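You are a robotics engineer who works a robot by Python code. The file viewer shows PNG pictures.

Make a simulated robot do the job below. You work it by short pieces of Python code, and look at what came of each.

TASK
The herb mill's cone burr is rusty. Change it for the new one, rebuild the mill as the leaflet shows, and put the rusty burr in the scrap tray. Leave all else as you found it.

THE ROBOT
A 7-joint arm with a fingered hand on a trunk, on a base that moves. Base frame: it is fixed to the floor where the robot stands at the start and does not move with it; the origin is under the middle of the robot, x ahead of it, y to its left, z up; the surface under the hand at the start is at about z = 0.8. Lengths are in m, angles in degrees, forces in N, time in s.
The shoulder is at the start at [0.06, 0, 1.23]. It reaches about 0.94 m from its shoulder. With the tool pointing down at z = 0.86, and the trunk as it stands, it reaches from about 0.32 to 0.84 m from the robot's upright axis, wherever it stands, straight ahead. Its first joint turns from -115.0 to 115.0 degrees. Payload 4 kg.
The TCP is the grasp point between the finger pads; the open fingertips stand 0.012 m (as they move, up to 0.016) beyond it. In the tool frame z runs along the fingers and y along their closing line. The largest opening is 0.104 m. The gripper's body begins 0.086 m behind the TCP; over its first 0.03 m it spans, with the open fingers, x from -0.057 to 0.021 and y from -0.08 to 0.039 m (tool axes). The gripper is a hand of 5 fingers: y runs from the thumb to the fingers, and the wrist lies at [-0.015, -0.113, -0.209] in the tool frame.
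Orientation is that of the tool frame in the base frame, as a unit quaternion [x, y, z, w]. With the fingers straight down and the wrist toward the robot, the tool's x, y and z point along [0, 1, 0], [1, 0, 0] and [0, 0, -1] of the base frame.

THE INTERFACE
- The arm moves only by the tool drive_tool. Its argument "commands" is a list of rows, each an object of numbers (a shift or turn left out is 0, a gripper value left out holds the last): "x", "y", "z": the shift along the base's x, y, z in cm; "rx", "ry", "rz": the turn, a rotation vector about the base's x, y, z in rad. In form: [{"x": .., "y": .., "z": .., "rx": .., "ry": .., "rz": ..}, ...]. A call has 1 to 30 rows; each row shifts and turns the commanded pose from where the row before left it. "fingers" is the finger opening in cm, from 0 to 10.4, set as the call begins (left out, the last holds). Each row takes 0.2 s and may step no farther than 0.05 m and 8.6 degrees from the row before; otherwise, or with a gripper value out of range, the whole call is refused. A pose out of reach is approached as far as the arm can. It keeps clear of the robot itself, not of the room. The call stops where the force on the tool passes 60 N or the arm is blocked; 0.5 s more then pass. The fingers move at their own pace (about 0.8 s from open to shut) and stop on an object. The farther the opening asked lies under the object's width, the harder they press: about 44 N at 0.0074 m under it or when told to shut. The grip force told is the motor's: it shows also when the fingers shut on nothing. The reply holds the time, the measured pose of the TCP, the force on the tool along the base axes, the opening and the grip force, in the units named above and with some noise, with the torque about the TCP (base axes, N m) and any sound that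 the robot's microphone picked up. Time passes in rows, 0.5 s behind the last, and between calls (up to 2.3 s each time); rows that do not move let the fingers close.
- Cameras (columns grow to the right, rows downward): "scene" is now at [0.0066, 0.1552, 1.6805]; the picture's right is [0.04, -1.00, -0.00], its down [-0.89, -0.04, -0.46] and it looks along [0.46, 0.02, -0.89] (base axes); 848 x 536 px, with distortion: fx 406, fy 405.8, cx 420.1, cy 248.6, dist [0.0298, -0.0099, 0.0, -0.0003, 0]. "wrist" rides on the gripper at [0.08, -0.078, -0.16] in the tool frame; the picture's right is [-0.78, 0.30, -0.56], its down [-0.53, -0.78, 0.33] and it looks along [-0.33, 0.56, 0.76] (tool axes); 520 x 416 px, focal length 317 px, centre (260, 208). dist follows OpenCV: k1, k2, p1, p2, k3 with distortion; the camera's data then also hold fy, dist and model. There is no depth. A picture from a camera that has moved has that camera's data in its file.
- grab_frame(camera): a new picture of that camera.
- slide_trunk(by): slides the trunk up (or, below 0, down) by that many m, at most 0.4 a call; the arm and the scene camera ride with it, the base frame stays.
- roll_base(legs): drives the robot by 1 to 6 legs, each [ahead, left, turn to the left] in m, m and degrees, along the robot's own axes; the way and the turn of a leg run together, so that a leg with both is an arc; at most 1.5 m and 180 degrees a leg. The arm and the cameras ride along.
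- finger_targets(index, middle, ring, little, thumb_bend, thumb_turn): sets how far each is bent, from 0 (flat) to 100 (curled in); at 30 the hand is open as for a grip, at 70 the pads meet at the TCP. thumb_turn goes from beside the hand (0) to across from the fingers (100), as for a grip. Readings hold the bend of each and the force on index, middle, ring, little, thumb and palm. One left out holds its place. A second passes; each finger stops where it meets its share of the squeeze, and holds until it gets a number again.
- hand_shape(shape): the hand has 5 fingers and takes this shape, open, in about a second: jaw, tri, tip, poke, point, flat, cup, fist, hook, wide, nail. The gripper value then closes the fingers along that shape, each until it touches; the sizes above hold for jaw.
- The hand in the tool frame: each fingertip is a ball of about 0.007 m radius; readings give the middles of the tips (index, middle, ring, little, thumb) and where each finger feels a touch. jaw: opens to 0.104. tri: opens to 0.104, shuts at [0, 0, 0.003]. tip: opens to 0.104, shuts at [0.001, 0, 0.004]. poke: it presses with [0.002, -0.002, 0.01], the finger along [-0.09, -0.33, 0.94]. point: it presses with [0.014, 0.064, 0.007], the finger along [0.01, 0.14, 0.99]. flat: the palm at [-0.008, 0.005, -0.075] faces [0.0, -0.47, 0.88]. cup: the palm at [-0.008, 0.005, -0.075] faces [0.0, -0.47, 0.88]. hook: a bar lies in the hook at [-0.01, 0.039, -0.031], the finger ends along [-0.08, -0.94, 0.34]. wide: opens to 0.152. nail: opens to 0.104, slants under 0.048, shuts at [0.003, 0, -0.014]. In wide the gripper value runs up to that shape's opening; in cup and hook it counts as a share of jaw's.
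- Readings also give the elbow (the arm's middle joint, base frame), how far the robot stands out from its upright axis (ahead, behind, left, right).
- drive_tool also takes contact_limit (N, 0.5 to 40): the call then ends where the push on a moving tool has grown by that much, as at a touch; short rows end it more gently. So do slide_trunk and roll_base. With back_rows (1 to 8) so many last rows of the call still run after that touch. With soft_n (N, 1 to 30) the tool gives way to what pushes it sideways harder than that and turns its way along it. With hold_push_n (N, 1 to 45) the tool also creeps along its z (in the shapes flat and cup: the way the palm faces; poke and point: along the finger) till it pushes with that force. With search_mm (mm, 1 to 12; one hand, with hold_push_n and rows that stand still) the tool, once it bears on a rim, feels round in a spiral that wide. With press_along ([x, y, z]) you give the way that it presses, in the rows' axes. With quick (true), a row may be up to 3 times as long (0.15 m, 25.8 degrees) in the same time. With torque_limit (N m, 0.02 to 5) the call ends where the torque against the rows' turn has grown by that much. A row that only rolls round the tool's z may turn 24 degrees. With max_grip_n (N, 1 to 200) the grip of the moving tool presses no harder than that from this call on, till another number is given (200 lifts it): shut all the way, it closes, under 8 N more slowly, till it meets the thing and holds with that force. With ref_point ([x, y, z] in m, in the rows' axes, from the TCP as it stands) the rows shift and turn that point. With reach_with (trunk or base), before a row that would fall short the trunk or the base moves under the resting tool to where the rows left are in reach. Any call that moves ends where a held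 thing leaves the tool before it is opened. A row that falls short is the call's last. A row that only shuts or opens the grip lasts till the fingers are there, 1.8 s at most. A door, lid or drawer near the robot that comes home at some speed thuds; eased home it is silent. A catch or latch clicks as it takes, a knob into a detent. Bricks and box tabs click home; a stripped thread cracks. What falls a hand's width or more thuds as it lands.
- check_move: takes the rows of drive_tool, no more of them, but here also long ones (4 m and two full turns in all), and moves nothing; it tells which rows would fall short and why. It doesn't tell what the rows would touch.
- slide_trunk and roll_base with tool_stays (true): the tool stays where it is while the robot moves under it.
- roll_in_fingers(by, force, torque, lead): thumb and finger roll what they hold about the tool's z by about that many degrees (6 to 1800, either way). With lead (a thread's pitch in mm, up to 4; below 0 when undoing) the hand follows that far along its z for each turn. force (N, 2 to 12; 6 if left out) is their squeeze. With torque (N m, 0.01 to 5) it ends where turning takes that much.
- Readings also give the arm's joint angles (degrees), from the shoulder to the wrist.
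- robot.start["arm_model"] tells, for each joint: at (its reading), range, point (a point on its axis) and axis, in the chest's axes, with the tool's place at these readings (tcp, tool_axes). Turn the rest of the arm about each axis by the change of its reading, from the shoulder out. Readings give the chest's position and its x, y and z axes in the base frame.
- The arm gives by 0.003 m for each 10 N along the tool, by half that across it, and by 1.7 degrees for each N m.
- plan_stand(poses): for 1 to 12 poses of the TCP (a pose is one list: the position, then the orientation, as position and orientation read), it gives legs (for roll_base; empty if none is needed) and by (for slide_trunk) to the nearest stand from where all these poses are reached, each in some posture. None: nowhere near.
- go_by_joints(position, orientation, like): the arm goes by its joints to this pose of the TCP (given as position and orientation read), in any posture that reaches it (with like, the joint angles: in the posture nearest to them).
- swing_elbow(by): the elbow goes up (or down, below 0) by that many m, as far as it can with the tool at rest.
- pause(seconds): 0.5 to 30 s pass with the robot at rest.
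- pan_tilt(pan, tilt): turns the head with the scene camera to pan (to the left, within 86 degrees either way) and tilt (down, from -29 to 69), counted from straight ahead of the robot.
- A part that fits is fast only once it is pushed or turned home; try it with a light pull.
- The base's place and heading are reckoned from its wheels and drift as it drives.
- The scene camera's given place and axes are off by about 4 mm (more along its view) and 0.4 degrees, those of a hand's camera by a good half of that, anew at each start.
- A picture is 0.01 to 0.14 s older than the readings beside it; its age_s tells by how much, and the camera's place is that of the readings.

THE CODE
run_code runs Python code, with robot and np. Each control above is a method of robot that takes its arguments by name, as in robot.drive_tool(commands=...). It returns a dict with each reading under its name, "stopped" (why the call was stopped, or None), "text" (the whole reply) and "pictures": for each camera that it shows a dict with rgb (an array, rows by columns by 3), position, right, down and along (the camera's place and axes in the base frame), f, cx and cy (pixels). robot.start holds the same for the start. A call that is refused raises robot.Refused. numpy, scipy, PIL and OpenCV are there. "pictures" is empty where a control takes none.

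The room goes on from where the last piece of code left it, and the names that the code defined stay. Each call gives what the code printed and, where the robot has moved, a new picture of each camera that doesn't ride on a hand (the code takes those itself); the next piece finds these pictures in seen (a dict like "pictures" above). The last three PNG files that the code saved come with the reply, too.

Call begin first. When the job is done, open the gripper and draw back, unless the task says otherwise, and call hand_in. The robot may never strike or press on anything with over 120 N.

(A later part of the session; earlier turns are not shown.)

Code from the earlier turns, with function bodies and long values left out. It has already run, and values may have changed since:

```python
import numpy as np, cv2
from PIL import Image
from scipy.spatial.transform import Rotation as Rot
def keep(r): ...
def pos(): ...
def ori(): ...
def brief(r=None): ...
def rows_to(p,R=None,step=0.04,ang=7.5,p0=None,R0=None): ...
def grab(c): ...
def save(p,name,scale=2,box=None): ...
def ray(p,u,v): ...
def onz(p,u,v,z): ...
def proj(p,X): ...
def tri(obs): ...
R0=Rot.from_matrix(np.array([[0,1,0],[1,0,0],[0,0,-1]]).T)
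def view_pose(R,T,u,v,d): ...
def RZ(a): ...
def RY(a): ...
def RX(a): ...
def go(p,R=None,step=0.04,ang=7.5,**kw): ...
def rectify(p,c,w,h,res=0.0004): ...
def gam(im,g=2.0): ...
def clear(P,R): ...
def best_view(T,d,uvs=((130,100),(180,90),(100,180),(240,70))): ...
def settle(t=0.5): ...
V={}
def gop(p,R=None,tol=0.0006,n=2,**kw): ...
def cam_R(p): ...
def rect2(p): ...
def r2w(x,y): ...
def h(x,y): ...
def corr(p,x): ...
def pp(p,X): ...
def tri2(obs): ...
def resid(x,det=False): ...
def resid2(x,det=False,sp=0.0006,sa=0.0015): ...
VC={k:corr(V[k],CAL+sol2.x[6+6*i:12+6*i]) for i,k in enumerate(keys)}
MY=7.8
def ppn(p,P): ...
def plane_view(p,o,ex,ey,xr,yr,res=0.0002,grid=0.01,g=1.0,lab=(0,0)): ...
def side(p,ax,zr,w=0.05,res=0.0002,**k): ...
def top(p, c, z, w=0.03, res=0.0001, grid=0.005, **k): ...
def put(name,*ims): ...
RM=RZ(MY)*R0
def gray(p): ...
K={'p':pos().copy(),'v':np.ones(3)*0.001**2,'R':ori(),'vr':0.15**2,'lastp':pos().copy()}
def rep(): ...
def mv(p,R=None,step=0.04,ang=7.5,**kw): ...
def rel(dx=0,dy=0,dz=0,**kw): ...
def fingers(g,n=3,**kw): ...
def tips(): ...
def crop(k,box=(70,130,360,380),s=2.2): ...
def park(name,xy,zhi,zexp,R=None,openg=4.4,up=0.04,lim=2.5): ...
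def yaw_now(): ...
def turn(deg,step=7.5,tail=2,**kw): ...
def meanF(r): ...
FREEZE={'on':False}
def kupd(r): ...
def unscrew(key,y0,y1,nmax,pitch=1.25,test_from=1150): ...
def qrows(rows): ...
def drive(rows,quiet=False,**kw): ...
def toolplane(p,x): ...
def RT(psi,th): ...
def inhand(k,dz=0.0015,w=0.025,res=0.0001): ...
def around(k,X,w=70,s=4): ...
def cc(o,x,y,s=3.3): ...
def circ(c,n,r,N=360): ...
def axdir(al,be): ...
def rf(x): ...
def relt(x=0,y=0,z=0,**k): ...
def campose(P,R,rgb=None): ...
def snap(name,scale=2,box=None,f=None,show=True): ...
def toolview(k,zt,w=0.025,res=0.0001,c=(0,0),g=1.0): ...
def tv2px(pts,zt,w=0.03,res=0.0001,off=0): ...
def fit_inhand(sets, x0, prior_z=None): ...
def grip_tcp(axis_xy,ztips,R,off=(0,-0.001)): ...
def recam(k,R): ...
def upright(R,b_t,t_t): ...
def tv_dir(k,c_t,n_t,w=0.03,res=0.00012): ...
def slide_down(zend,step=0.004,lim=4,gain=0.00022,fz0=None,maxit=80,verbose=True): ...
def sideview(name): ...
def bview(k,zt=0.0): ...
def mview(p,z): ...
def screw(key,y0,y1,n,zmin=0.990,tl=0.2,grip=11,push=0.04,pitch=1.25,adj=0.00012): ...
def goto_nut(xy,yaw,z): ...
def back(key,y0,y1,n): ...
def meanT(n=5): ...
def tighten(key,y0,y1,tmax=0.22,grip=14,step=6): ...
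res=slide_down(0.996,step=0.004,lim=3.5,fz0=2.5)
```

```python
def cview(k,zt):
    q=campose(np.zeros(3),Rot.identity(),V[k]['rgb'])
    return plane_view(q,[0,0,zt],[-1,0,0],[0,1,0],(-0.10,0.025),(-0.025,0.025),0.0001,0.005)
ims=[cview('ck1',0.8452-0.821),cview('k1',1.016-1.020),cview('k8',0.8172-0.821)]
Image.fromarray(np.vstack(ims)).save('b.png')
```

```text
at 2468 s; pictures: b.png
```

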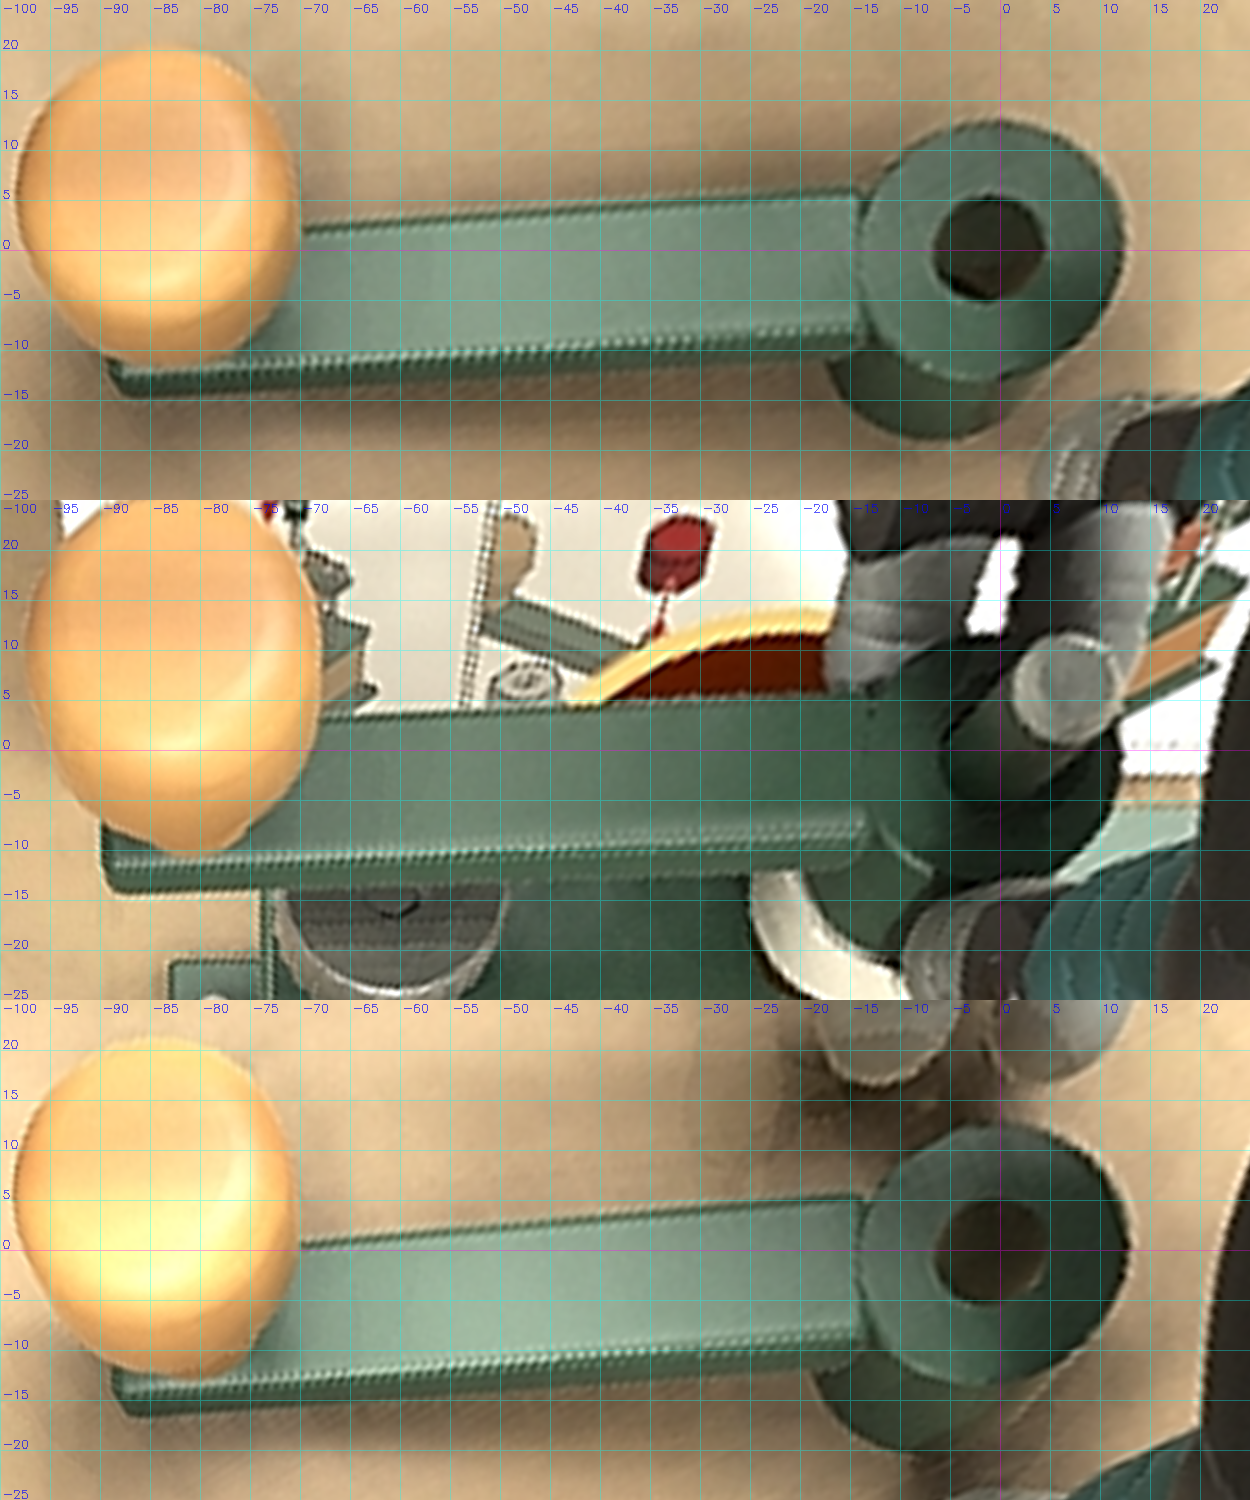

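```python
mv([0.475,-0.529,0.89],RM,quiet=True)
mv([0.475,-0.50,0.89],RZ(75)*R0,quiet=True)
snap('ck2',show=False)
mv([0.475,-0.50,0.89],RZ(-50)*R0,quiet=True)
snap('ck3',show=False)
mv([0.475,-0.529,0.89],RM,quiet=True)
ex=np.array([np.sin(np.radians(MY)),-np.cos(np.radians(MY)),0]); ey=np.array([np.cos(np.radians(MY)),np.sin(np.radians(MY)),0])
ims=[plane_view(VC[k],[0.475,-0.529,0.820],ex,ey,(-0.10,0.025),(-0.022,0.022),0.0001,0.005) for k in ('ck1','ck2','ck3')]
Image.fromarray(np.vstack(ims)).save('b.png')
for k in ('ck1','ck2','ck3'):
    d=np.array(VC[k]['position'])-[0.475,-0.529,0.820]; print(k,d@ex,d@ey,d[2])
```

```text
!! estimate off [ -1.2463 -12.9969   0.4652]
ck1 -0.0780215282048915 -0.0779009140218423 0.18214244149750247
ck2 -0.03699003680826417 -0.10784727190610137 0.22737558923187395
ck3 -0.13611972553736618 0.029340699838756003 0.22706493035714226
at 2477 s; pictures: scene, b.png
```

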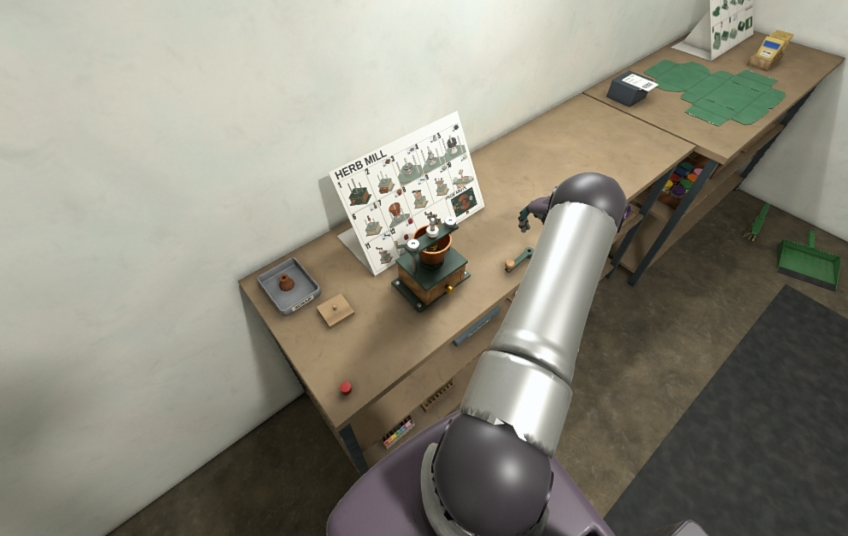

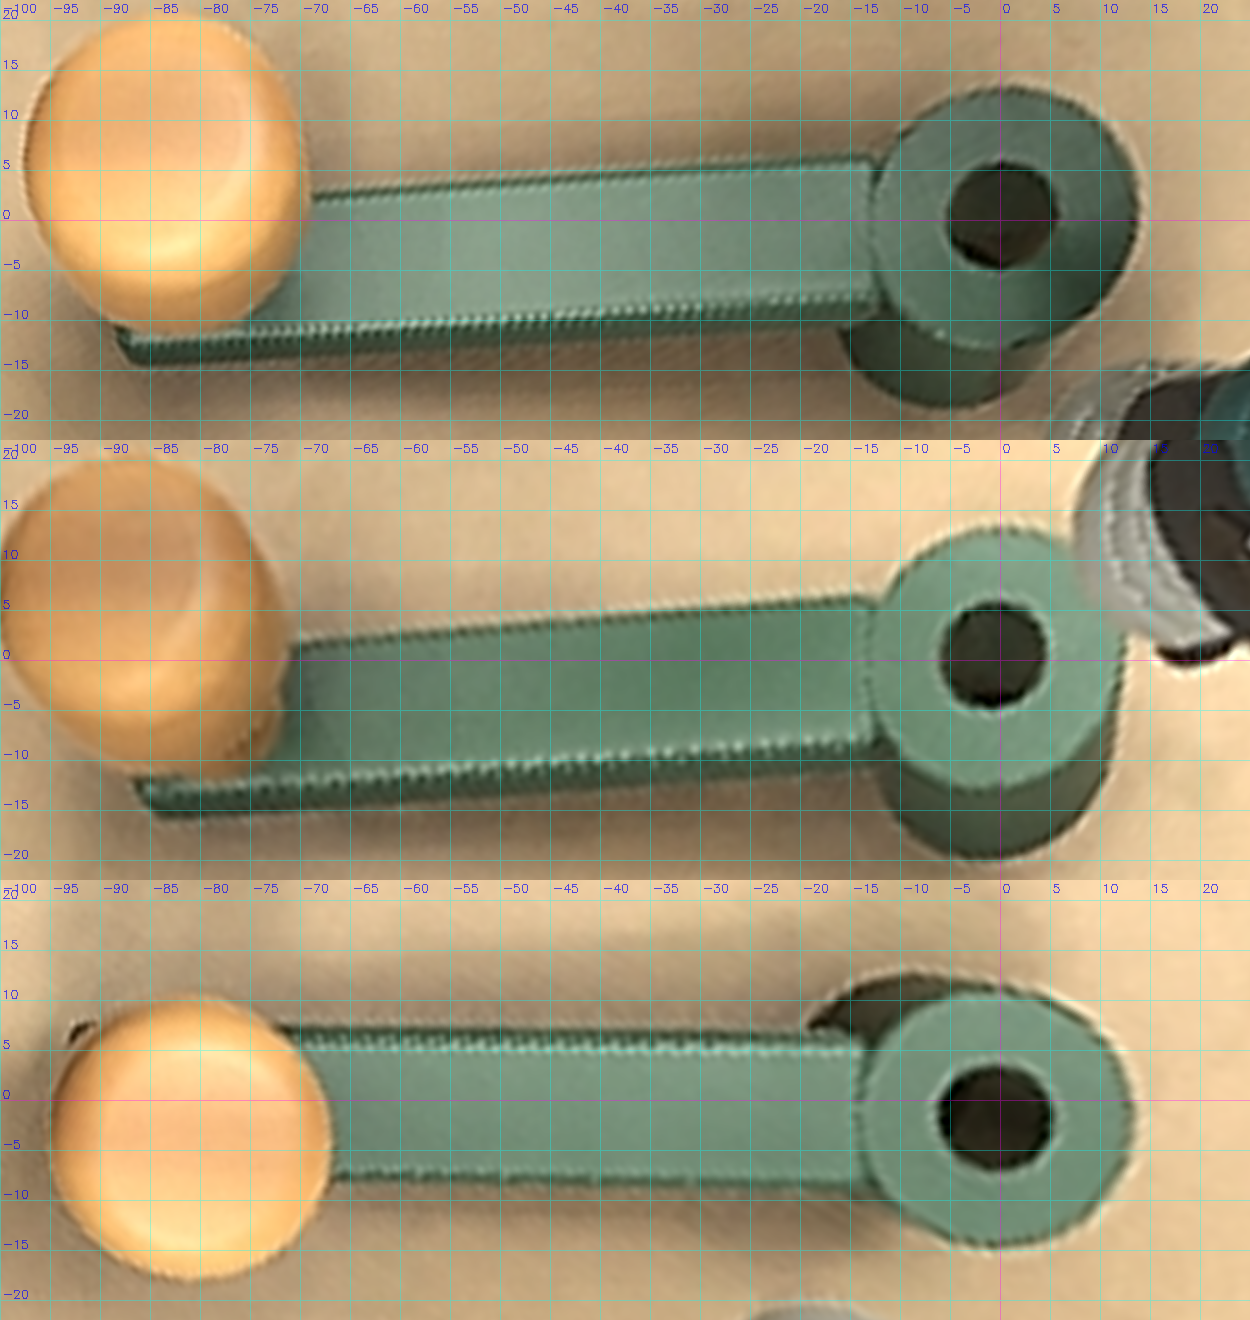

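```python
rep()
a=np.radians(9.5)
RC=Rot.from_rotvec(-a*ey)*RM
u=-RC.as_matrix()[:,2]; print(u)
topc=np.array([0.475,-0.529,0.8227])-0.001*ex-0.0008*ey
G=topc-0.004*u+0.0005*ey
mv(G+0.05*u,RC,step=0.02,ang=4)
mv(G+0.02*u,RC,step=0.008,contact_limit=3)
snap('ck4',show=False)
mv(G,RC,step=0.004,contact_limit=3)
snap('ck5',show=False)
ims=[cview('ck4',0.016),cview('ck5',-0.004),cview('k1',-0.004)]
Image.fromarray(np.vstack(ims)).save('b.png')
```

```text
est [ 0.4747 -0.5288  0.8898] read [0.4741, -0.5283, 0.8895] F [0.6, -0.1, -0.7] T [0.01, 0.0, 0.01] gap 0.0445 gf 0.1 ff [0.0, 0.0, 0.1, 0.0, 0.0, 0.1] 
[-0.0224  0.1635  0.9863]
est [ 0.4736 -0.5205  0.8681] read [0.4738, -0.5206, 0.8684] F [0.0, -0.8, 0.1] T [0.03, -0.02, -0.03] gap 0.0445 gf 0.0 ff [0.0, 0.1, 0.0, 0.0, 0.1, 0.0] 
est [ 0.4746 -0.5253  0.8385] read [0.4761, -0.5248, 0.8382] F [-0.4, -0.5, 0.8] T [-0.01, -0.02, 0.0] gap 0.0445 gf 0.1 ff [0.0, 0.0, 0.0, 0.1, 0.1, 0.0] 
est [ 0.4746 -0.5288  0.8189] read [0.4743, -0.5294, 0.8195] F [-0.7, 0.0, 0.5] T [0.01, 0.01, 0.0] gap 0.0445 gf 0.0 ff [0.0, 0.1, 0.0, 0.1, 0.0, 0.1]
at 2482 s; pictures: scene, b.png
```

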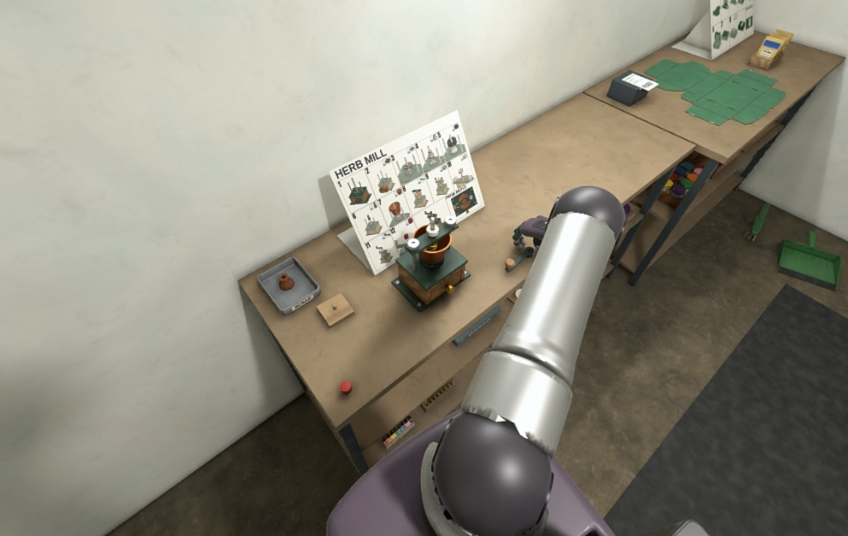

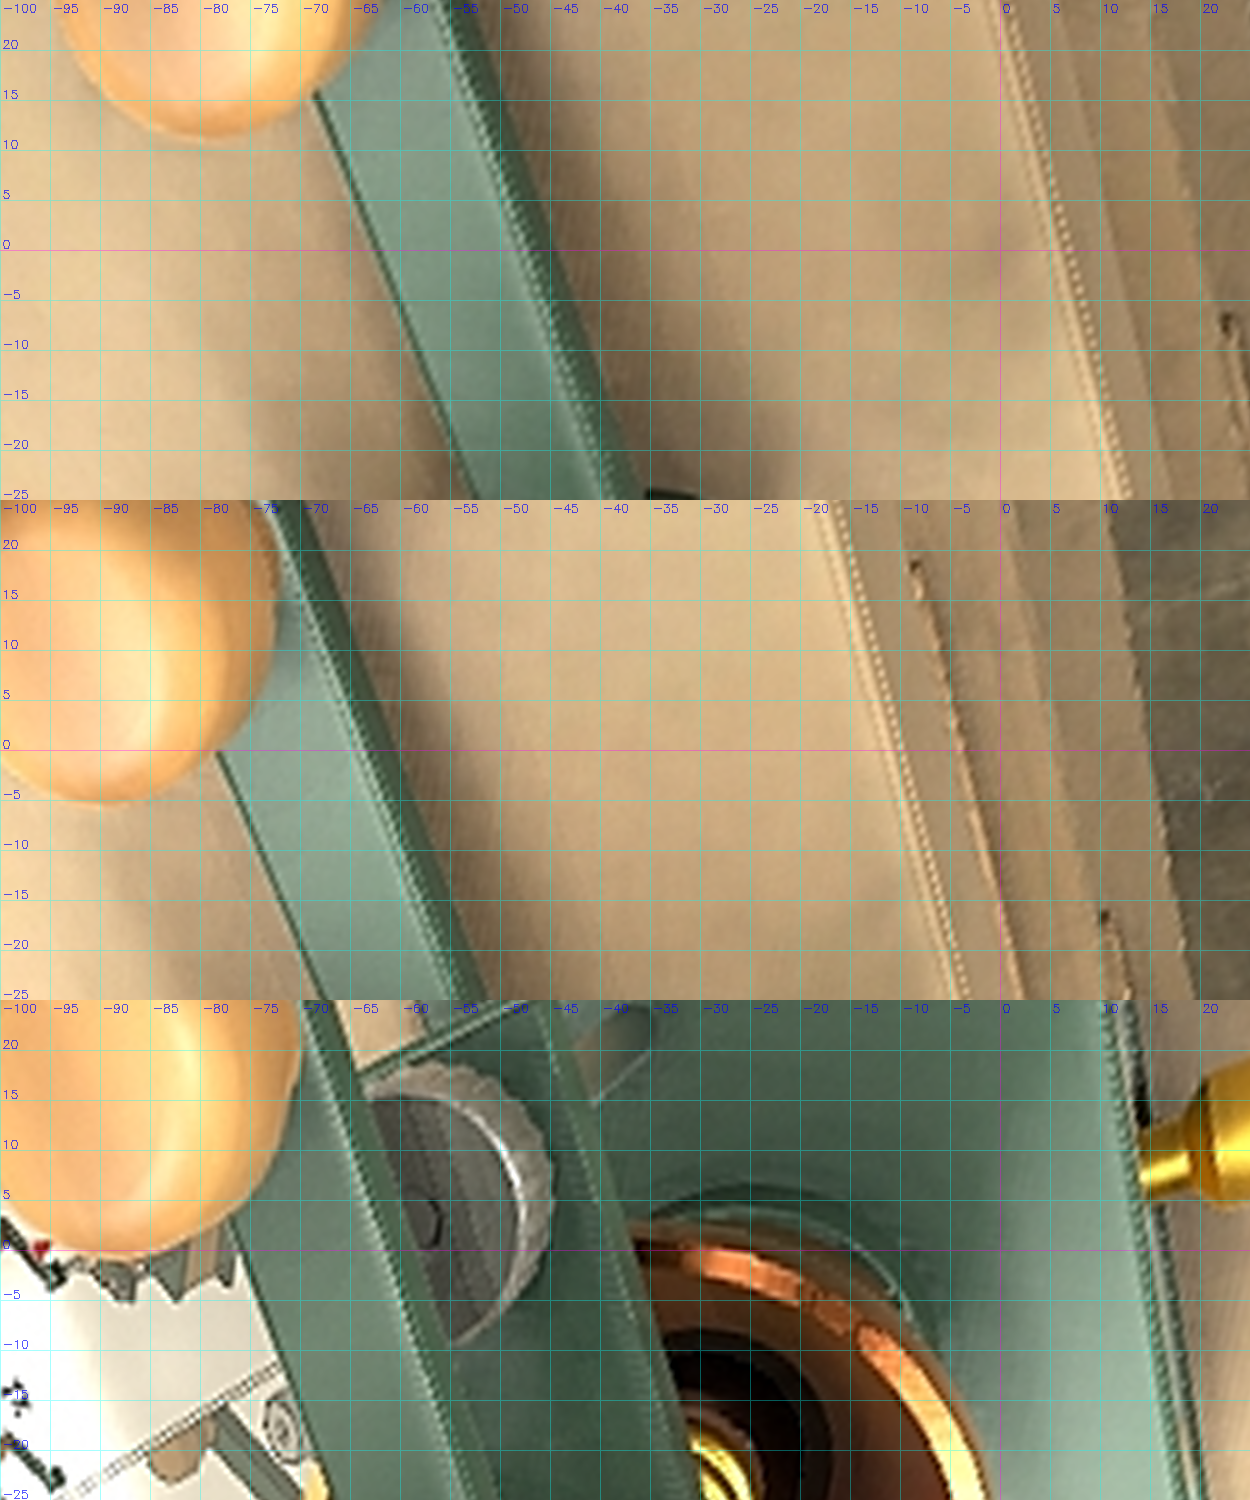

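```python
RCK=RC
from scipy.optimize import least_squares
def resid(v,k):
    global RC
    RC=Rot.from_rotvec(v); q=VC[k]; c=campose(q['est'],q['Rk'])
    return np.concatenate([np.array(c[n])-np.array(q[n]) for n in ('right','down','along','position')])
v0=Rot.from_matrix(np.array([[-0.78,0.30,-0.56],[-0.53,-0.78,0.33],[-0.33,0.56,0.76]]).T).as_rotvec()
s=least_squares(resid,v0,args=('ck1',),xtol=1e-14,ftol=1e-14)
print(np.abs(resid(s.x,'ck1')).max(),np.abs(resid(s.x,'nl19')).max())
RC=Rot.from_rotvec(s.x)
for k in ('ck4','ck5'):
    q=campose(V[k]['est'],V[k]['Rk'],V[k]['rgb']); q['est']=V[k]['est']; q['Rk']=V[k]['Rk']; VC[k]=q
ims=[cview('ck4',0.016),cview('ck5',-0.004),cview('k1',-0.004)]
Image.fromarray(np.vstack(ims)).save('b.png')
```

```text
4.718447854656915e-15 4.551914400963142e-15
at 2482 s; pictures: b.png
```

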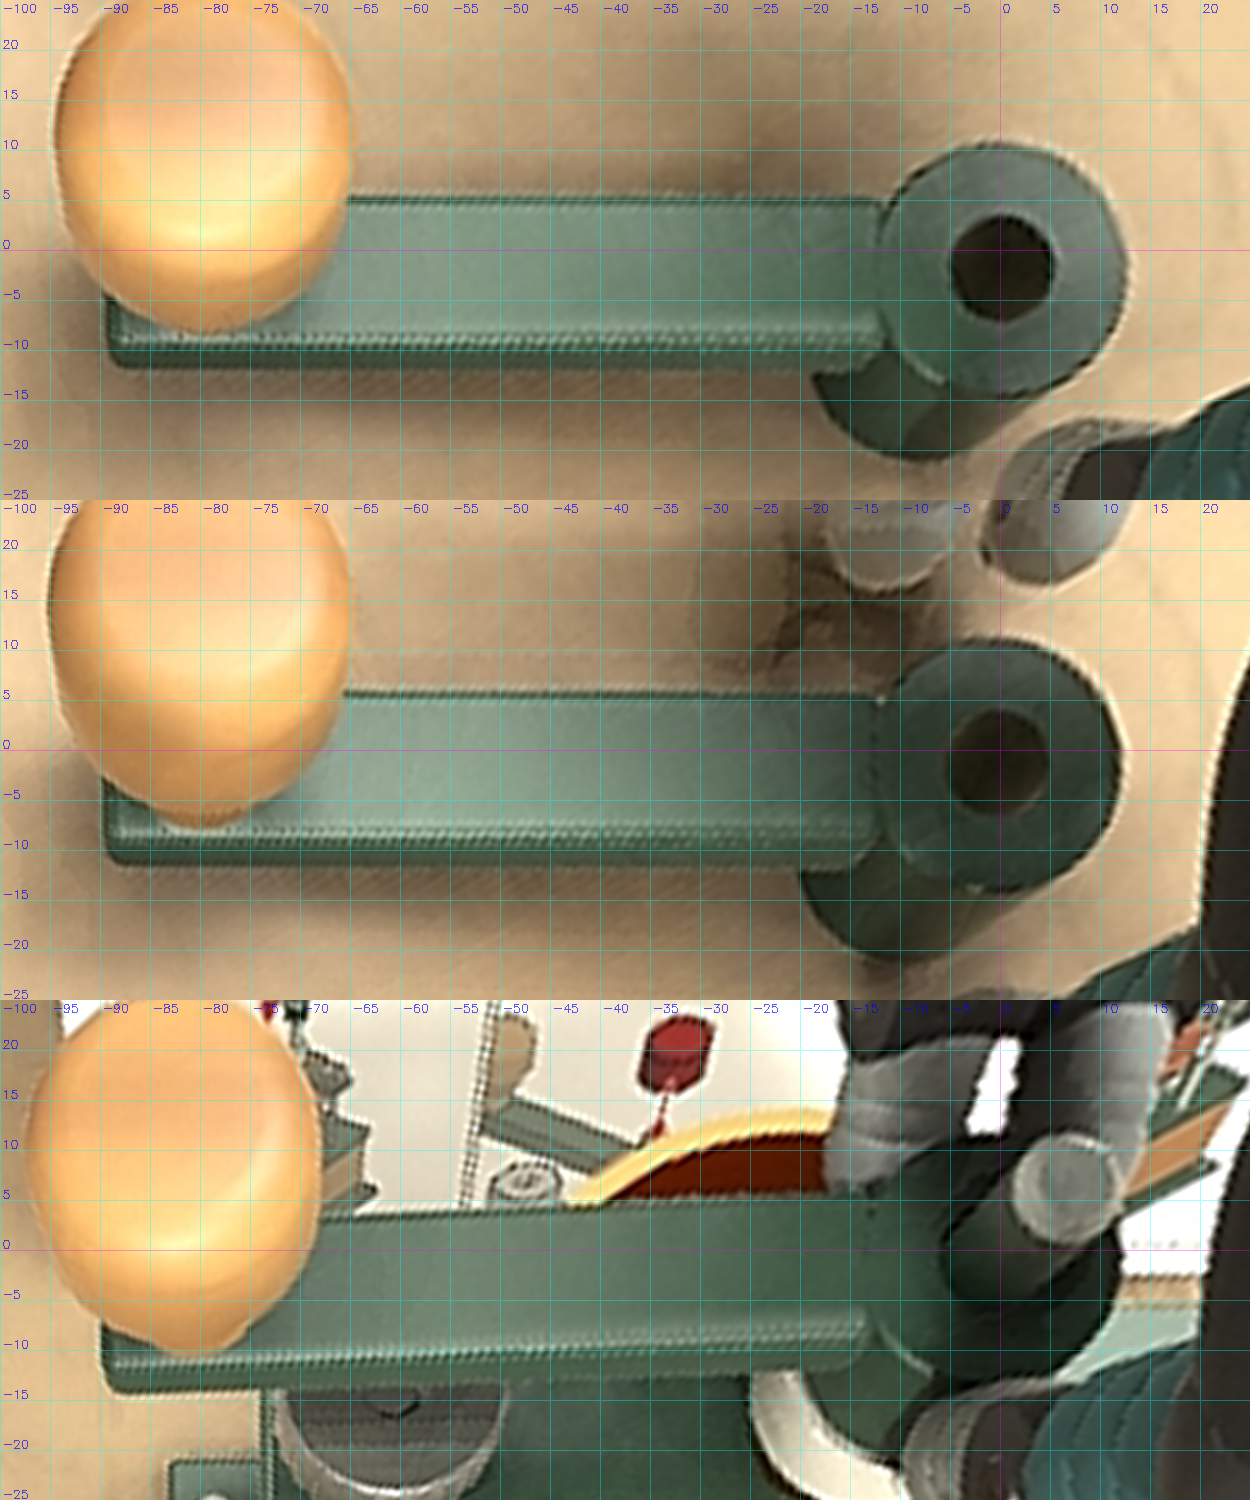

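```python
relt(0.0002,-0.0005,0.0008)
r=fingers(0,n=6,max_grip_n=14); print(r['fingertips'],r['touch'])
snap('ck6',show=False)
rel(dz=0.03,step=0.008,quiet=True)
mv([K['p'][0],K['p'][1],0.95],RM,ang=3,quiet=True)
mv([K['p'][0],K['p'][1],1.09],RM,quiet=True)
mv([0.5485,-0.2528,1.09],RM,quiet=True)
mv([0.5485,-0.2528,1.0786],RM,step=0.006)
snap('ck7',show=False)
ims=[cview('ck6',-0.0048),cview('ck7',-0.0048),cview('k5',-0.004)]
Image.fromarray(np.vstack(ims)).save('b.png')
put('c.png',toolview('ck7',K['p'][2]-1.031),toolview('ck7',0.016),toolview('ck6',0.016))
```

```text
est [ 0.4741 -0.5289  0.8183] read [0.4738, -0.5295, 0.8195] F [-0.6, -0.1, 0.5] T [0.02, 0.0, 0.01] gap 0.0445 gf 0.0 ff [0.0, 0.1, 0.0, 0.0, 0.1, 0.0] 
est [ 0.4741 -0.5289  0.8183] read [0.4739, -0.5296, 0.8193] F [-0.19, -0.14, 0.26] T [-0.01, -0.02, -0.05] gap 0.018 gf 12.7 ff [5.2, 6.0, 0.0, 0.1, 9.7, 0.0] 
[[0.0095, 0.0164, 0.0043], [-0.0094, 0.0124, 0.0041], [-0.0253, -0.0063, -0.0642], [-0.0372, -0.0056, -0.0707], [0.0, -0.0178, 0.0027]] [[0.008, 0.0123, 0.0039], [-0.0046, 0.0097, 0.0038], None, None, [0.0017, -0.0127, 0.0029]]
est [ 0.5486 -0.2529  1.0788] read [0.5494, -0.2534, 1.0797] F [0.3, -0.1, -0.2] T [-0.05, -0.02, -0.01] gap 0.0181 gf 13.9 ff [6.3, 7.2, 0.1, 0.0, 11.3, 0.0]
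at 2494 s; pictures: scene, b.png, c.png
```

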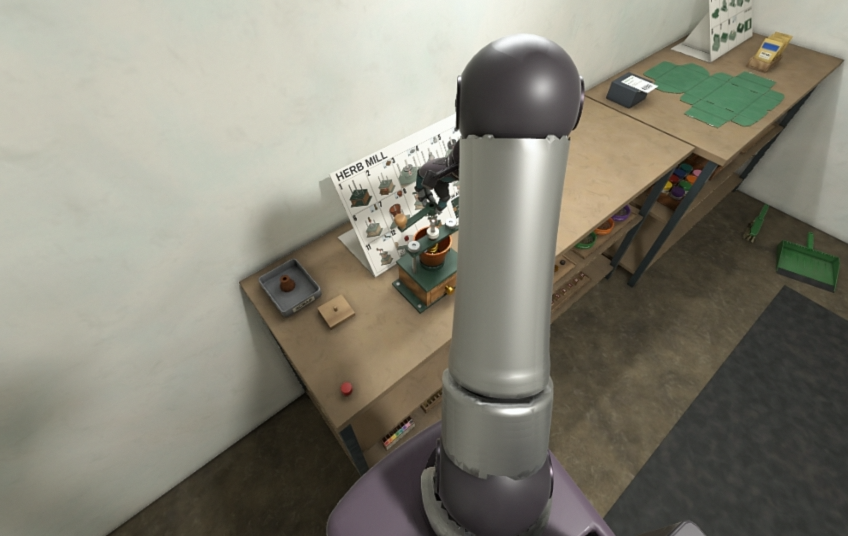

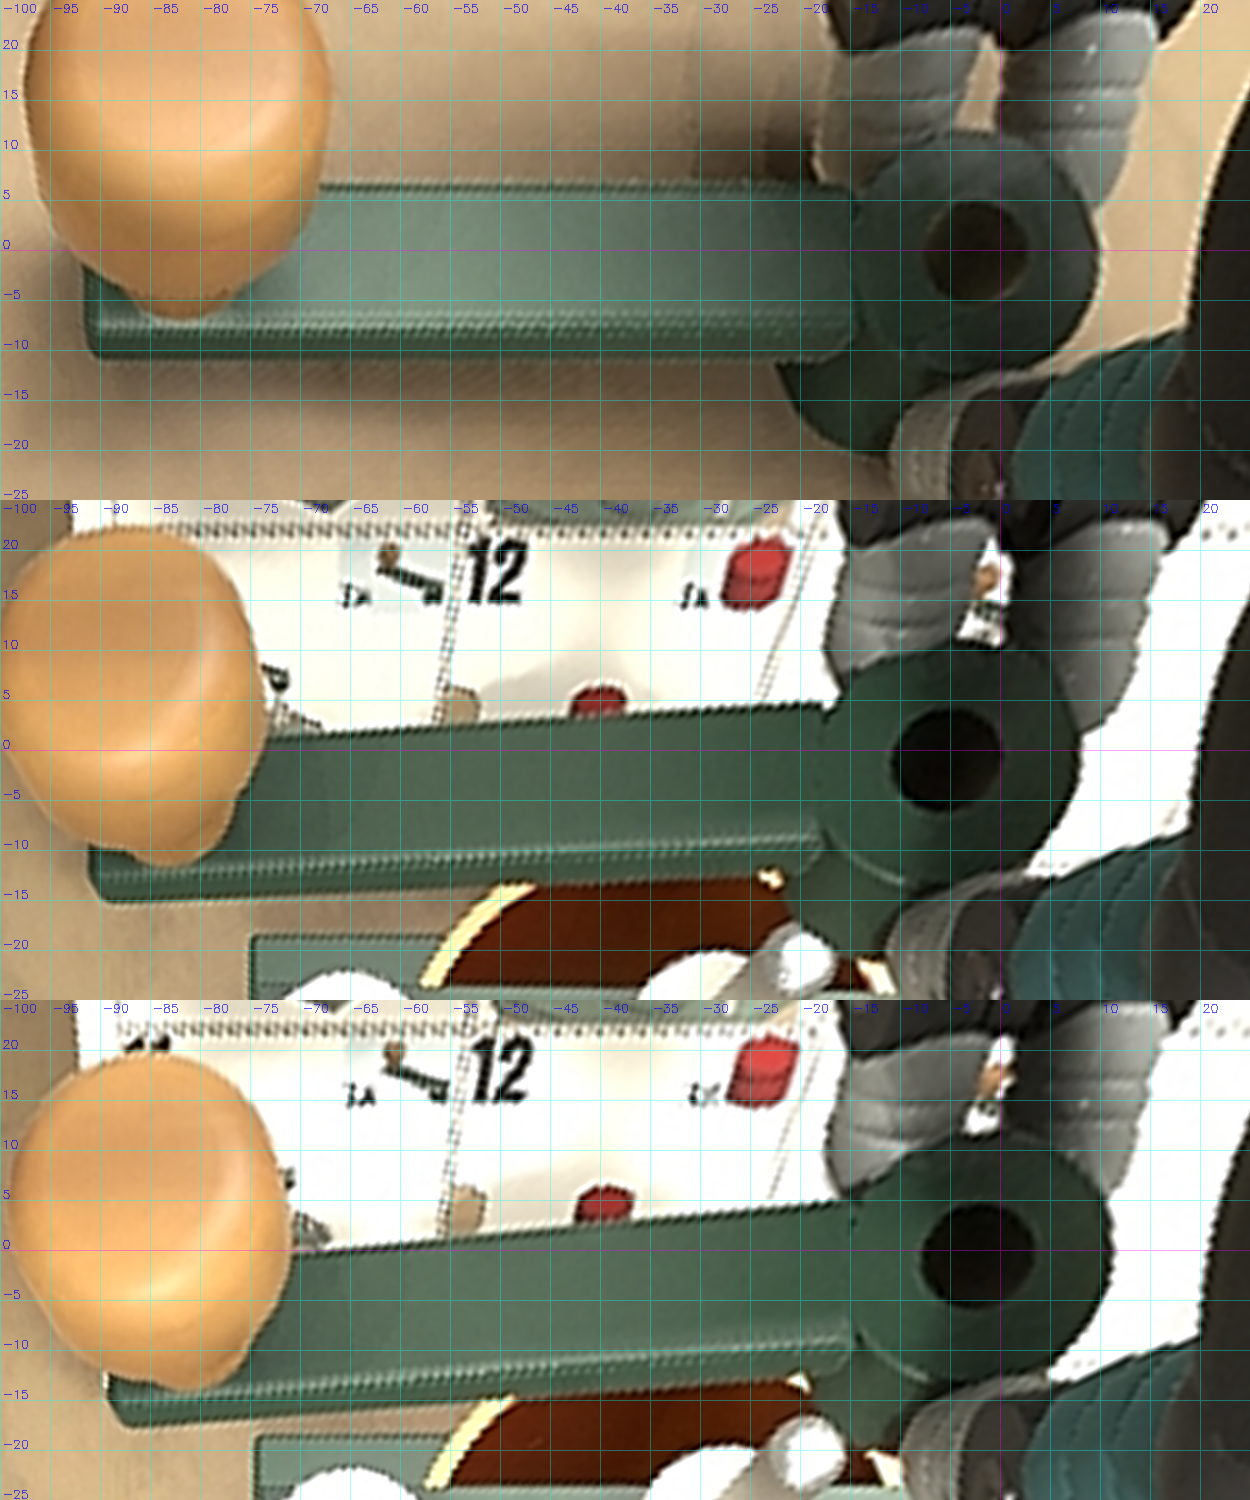

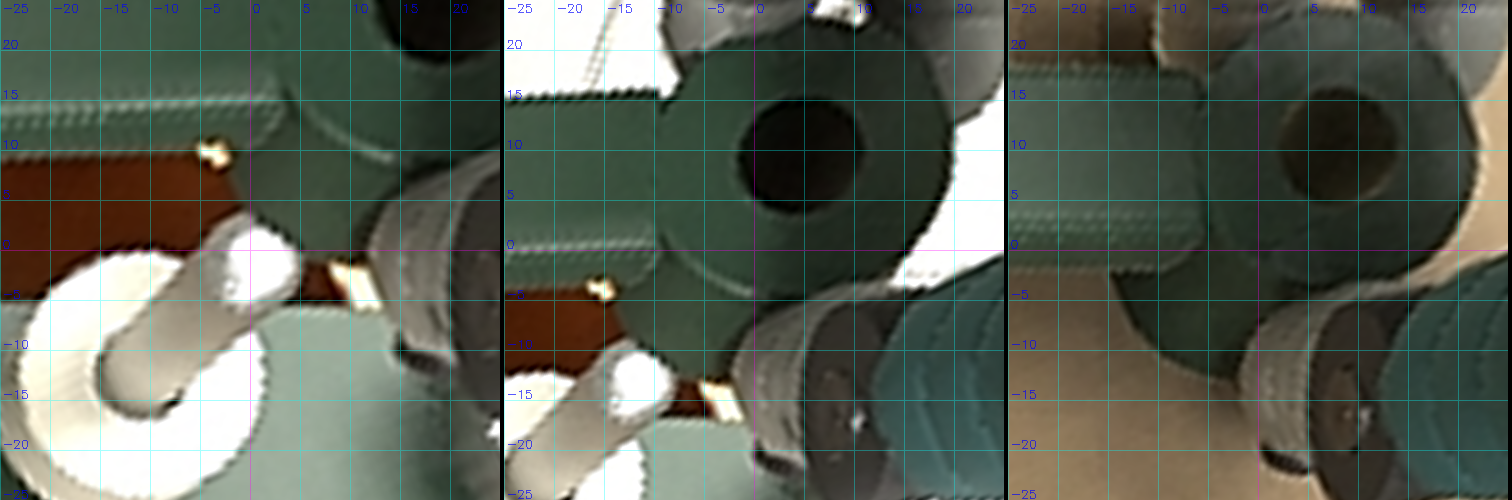

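```python
Bc=np.array([0.0018,-0.0004,0.0164])
RK=Rot.from_rotvec(np.radians(8.5)*ey)*RM
SP=np.array([0.5482,-0.2532,1.032])
def hubpose(h,R,B=None): return SP+np.array([0,0,h])-R.apply(Bc if B is None else B)
mv(hubpose(0.028,RK),RK,ang=3)
snap('ck8',show=False)
p=VC['ck8']; zb=1.032+0.028
def bv(k,z,c=SP,xr=(-0.10,0.025),yr=(-0.022,0.022)): return plane_view(VC[k],[c[0],c[1],z],ex,ey,xr,yr,0.0001,0.005,g=0.7)
Image.fromarray(np.vstack([bv('ck8',zb+0.021)])).save('b.png')
put('c.png',bv('ck8',1.031,xr=(-0.025,0.025),yr=(-0.025,0.025)),bv('ck8',zb,xr=(-0.025,0.025),yr=(-0.025,0.025)),toolview('ck8',-0.0048))
```

```text
est [ 0.5493 -0.2573  1.0758] read [0.5497, -0.2574, 1.075] F [0.2, -0.1, -0.7] T [-0.03, -0.01, -0.03] gap 0.0181 gf 14.1 ff [6.4, 7.3, 0.1, 0.0, 11.1, 0.0]
at 2495 s; pictures: scene, b.png, c.png
```

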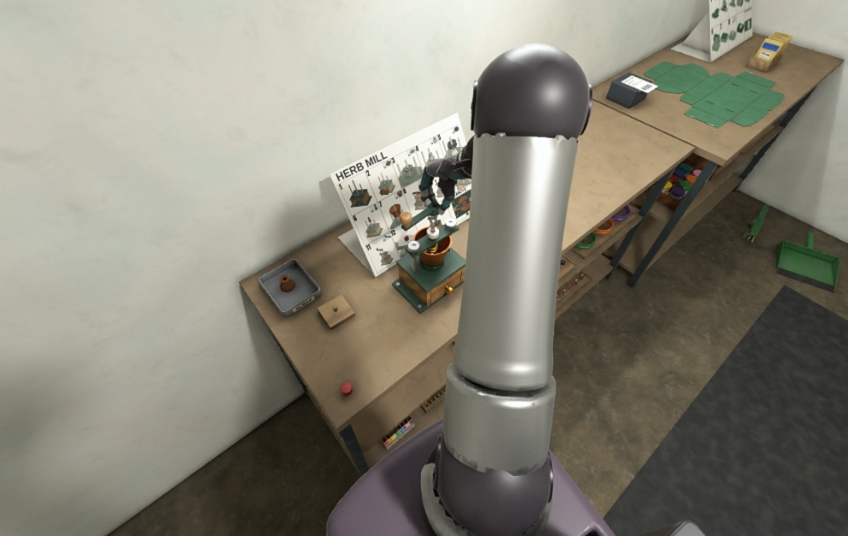

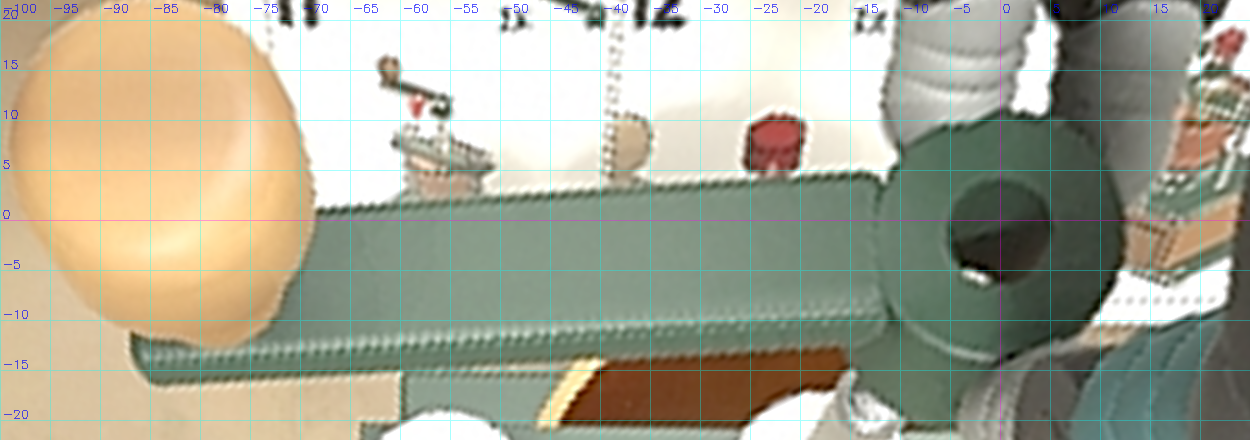

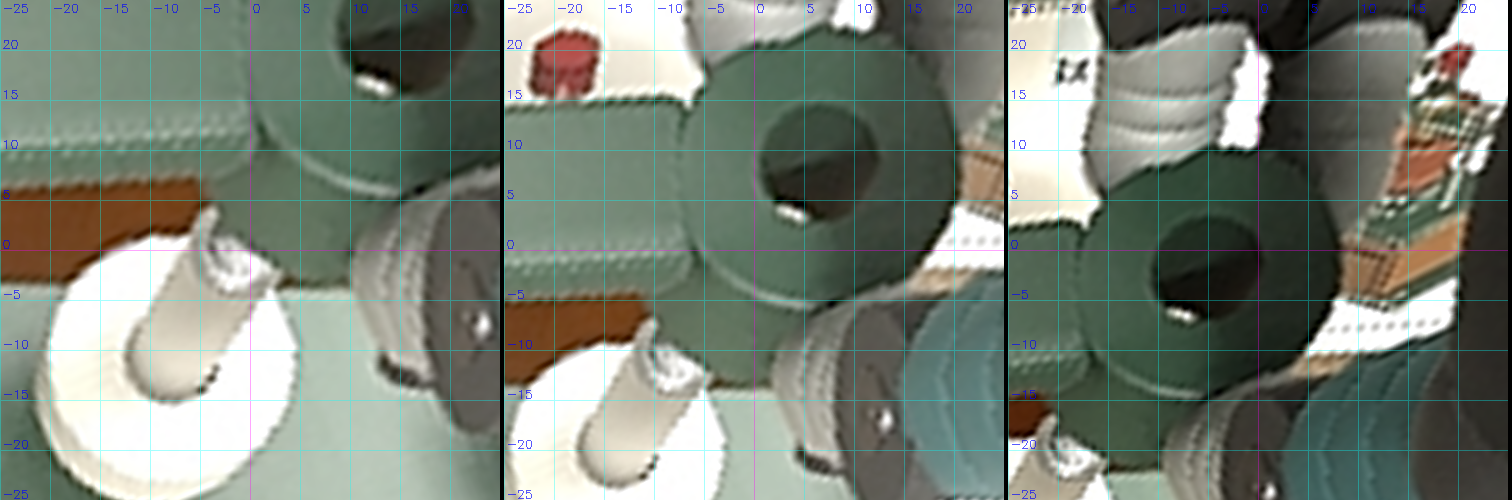

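```python
Bc=np.array([0.0008,-0.0014,0.0164])
SP=SP-0.0009*ex
RK=Rot.from_rotvec(np.radians(11)*ey)*RM
mv(hubpose(0.02,RK),RK,ang=3,quiet=True)
mv(hubpose(0.004,RK),RK,step=0.004,contact_limit=3)
snap('ck9',show=False)
FREEZE['on']=True
for i in range(10):
    r=drive([dict(z=-0.1)]+[{}]*2,quiet=True); F=meanF(r)
    print(K['p'],r['position'],F,r['finger forces'])
    if F[2]>1.5: break
snap('ck10',show=False)
zb=(K['p']+K['R'].apply(Bc))[2]; print(zb)
Image.fromarray(np.vstack([bv('ck9',1.036+0.021),bv('ck10',zb+0.021)])).save('b.png')
put('c.png',bv('ck9',1.036,xr=(-0.025,0.025),yr=(-0.025,0.025)),bv('ck10',zb,xr=(-0.025,0.025),yr=(-0.025,0.025)))
```

```text
est [ 0.5502 -0.256   1.052 ] read [0.5516, -0.2561, 1.052] F [-0.6, 0.1, -0.9] T [-0.03, 0.02, 0.0] gap 0.0181 gf 13.8 ff [7.4, 6.8, 0.0, 0.0, 12.1, 0.0] 
[ 0.5502 -0.256   1.051 ] [0.5512, -0.2557, 1.0502] [ 0.23 -0.26 -1.01] [7.3, 6.8, 0.0, 0.1, 12.1, 0.0]
[ 0.5502 -0.256   1.05  ] [0.5512, -0.2556, 1.0501] [-0.01  0.59 -1.06] [7.2, 6.8, 0.1, 0.0, 12.1, 0.0]
[ 0.5502 -0.256   1.049 ] [0.5498, -0.2553, 1.047] [ 0.2  -0.16 -0.92] [7.2, 6.8, 0.0, 0.0, 12.1, 0.0]
[ 0.5502 -0.256   1.048 ] [0.5499, -0.2568, 1.0473] [-0.2   0.65 -1.09] [7.4, 6.4, 0.0, 0.0, 12.0, 0.0]
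[ 0.5502 -0.256   1.047 ] [0.5501, -0.2577, 1.0473] [-0.56  0.28 -0.92] [7.2, 6.5, 0.0, 0.1, 12.2, 0.0]
[ 0.5502 -0.256   1.046 ] [0.5502, -0.2576, 1.0472] [-0.26  0.73 -0.67] [7.3, 6.5, 0.0, 0.0, 12.1, 0.0]
[ 0.5502 -0.256   1.045 ] [0.5499, -0.2573, 1.0455] [-0.72  0.59 -0.49] [7.2, 6.6, 0.1, 0.0, 12.3, 0.0]
[ 0.5502 -0.256   1.044 ] [0.5501, -0.2569, 1.0452] [-0.89  0.16 -0.71] [7.0, 6.3, 0.1, 0.1, 12.3, 0.1]
[ 0.5502 -0.256   1.043 ] [0.5498, -0.2561, 1.0433] [-1.19  0.4  -0.61] [7.0, 6.4, 0.0, 0.1, 12.2, 0.0]
[ 0.5502 -0.256   1.042 ] [0.5501, -0.2571, 1.0419] [-0.11  0.5  -0.61] [7.7, 7.5, 0.1, 0.0, 11.9, 0.0]
1.0260264269768853
at 2506 s; pictures: scene, b.png, c.png
```

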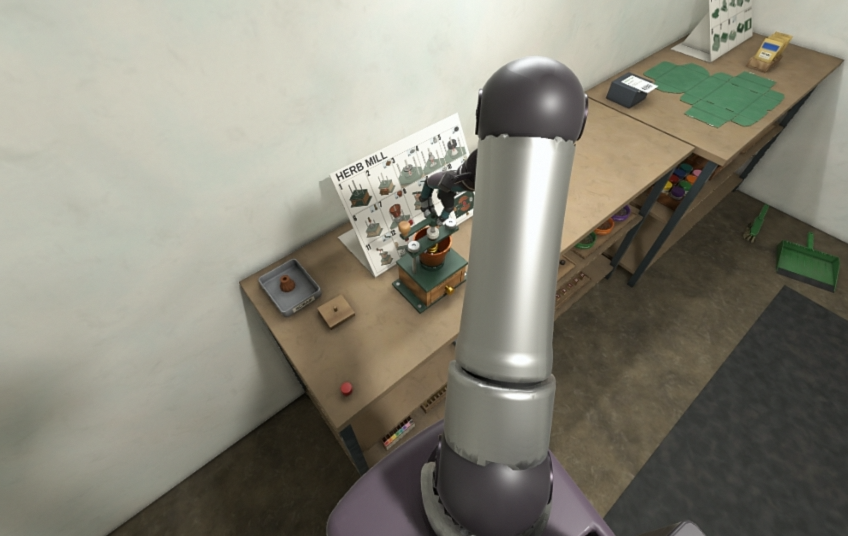

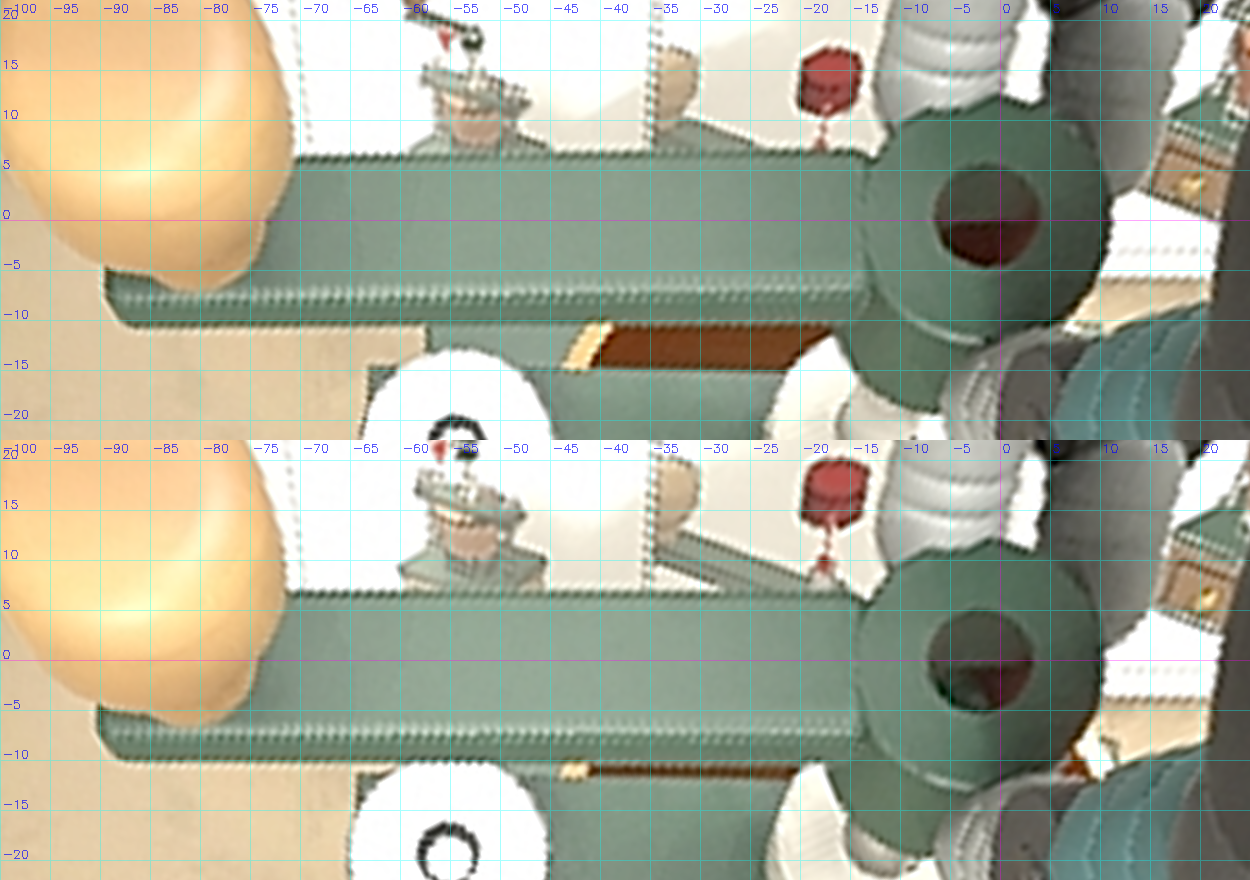

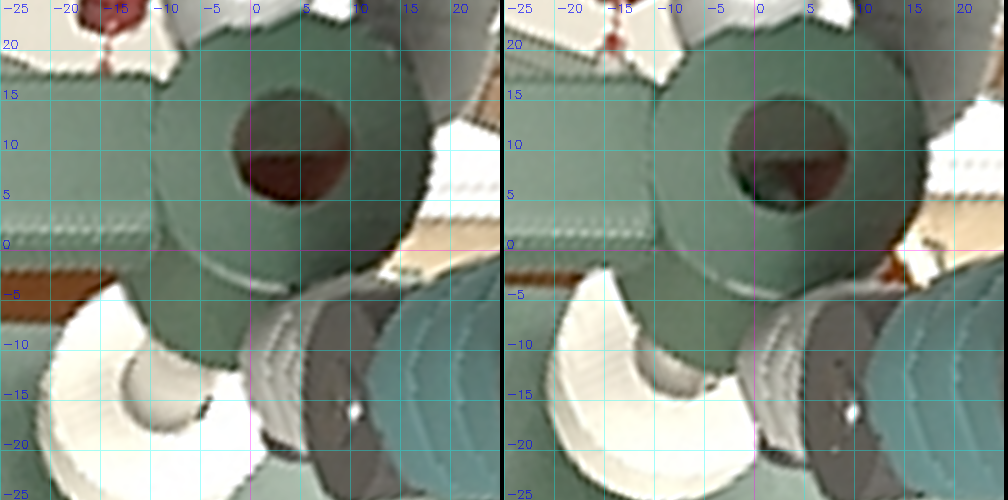

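```python
res=slide_down(1.011,step=0.004,lim=3.5,fz0=2.5); print(res)
snap('ck11',show=False)
zb=(K['p']+K['R'].apply(Bc))[2]; print(zb)
Image.fromarray(np.vstack([bv('ck11',1.020)])).save('b.png')
put('c.png',crop('ck11',(40,90,340,370),2.8))
```

```text
[ 0.5502 -0.256   1.038 ] 1.0373 [-0.49 -0.06 -0.95] [7.6, 7.2, 0.0, 0.0, 11.9, 0.0] 
[ 0.5502 -0.256   1.034 ] 1.0334 [-1.09  0.51 -0.47] [6.8, 5.3, 0.0, 0.1, 11.7, 0.0] 
[ 0.55  -0.256  1.03 ] 1.0303 [-1.01  0.    0.  ] [6.8, 5.9, 0.0, 0.1, 11.4, 0.1] 
[ 0.5498 -0.256   1.026 ] 1.0254 [ 0.2   1.16 -0.69] [7.9, 5.3, 0.0, 0.0, 11.4, 0.0] 
[ 0.5498 -0.2557  1.022 ] 1.0213 [-0.59 -1.85 -0.1 ] [6.6, 6.2, 0.0, 0.1, 12.0, 0.1] 
[ 0.5498 -0.2561  1.018 ] 1.0174 [-1.06 -0.38 -0.24] [7.7, 4.9, 0.0, 0.0, 12.1, 0.1] 
[ 0.5496 -0.2561  1.014 ] 1.015 [-0.59 -0.38  2.82] [7.9, 5.0, 0.0, 0.0, 12.2, 0.0] 
[ 0.5496 -0.2561  1.015 ] 1.0161 [ 0.3 -0.3  1.5] [9.3, 5.3, 0.1, 0.0, 11.9, 0.1] STOP
contact
0.9990526185225113
at 2521 s; pictures: scene, b.png, c.png
```

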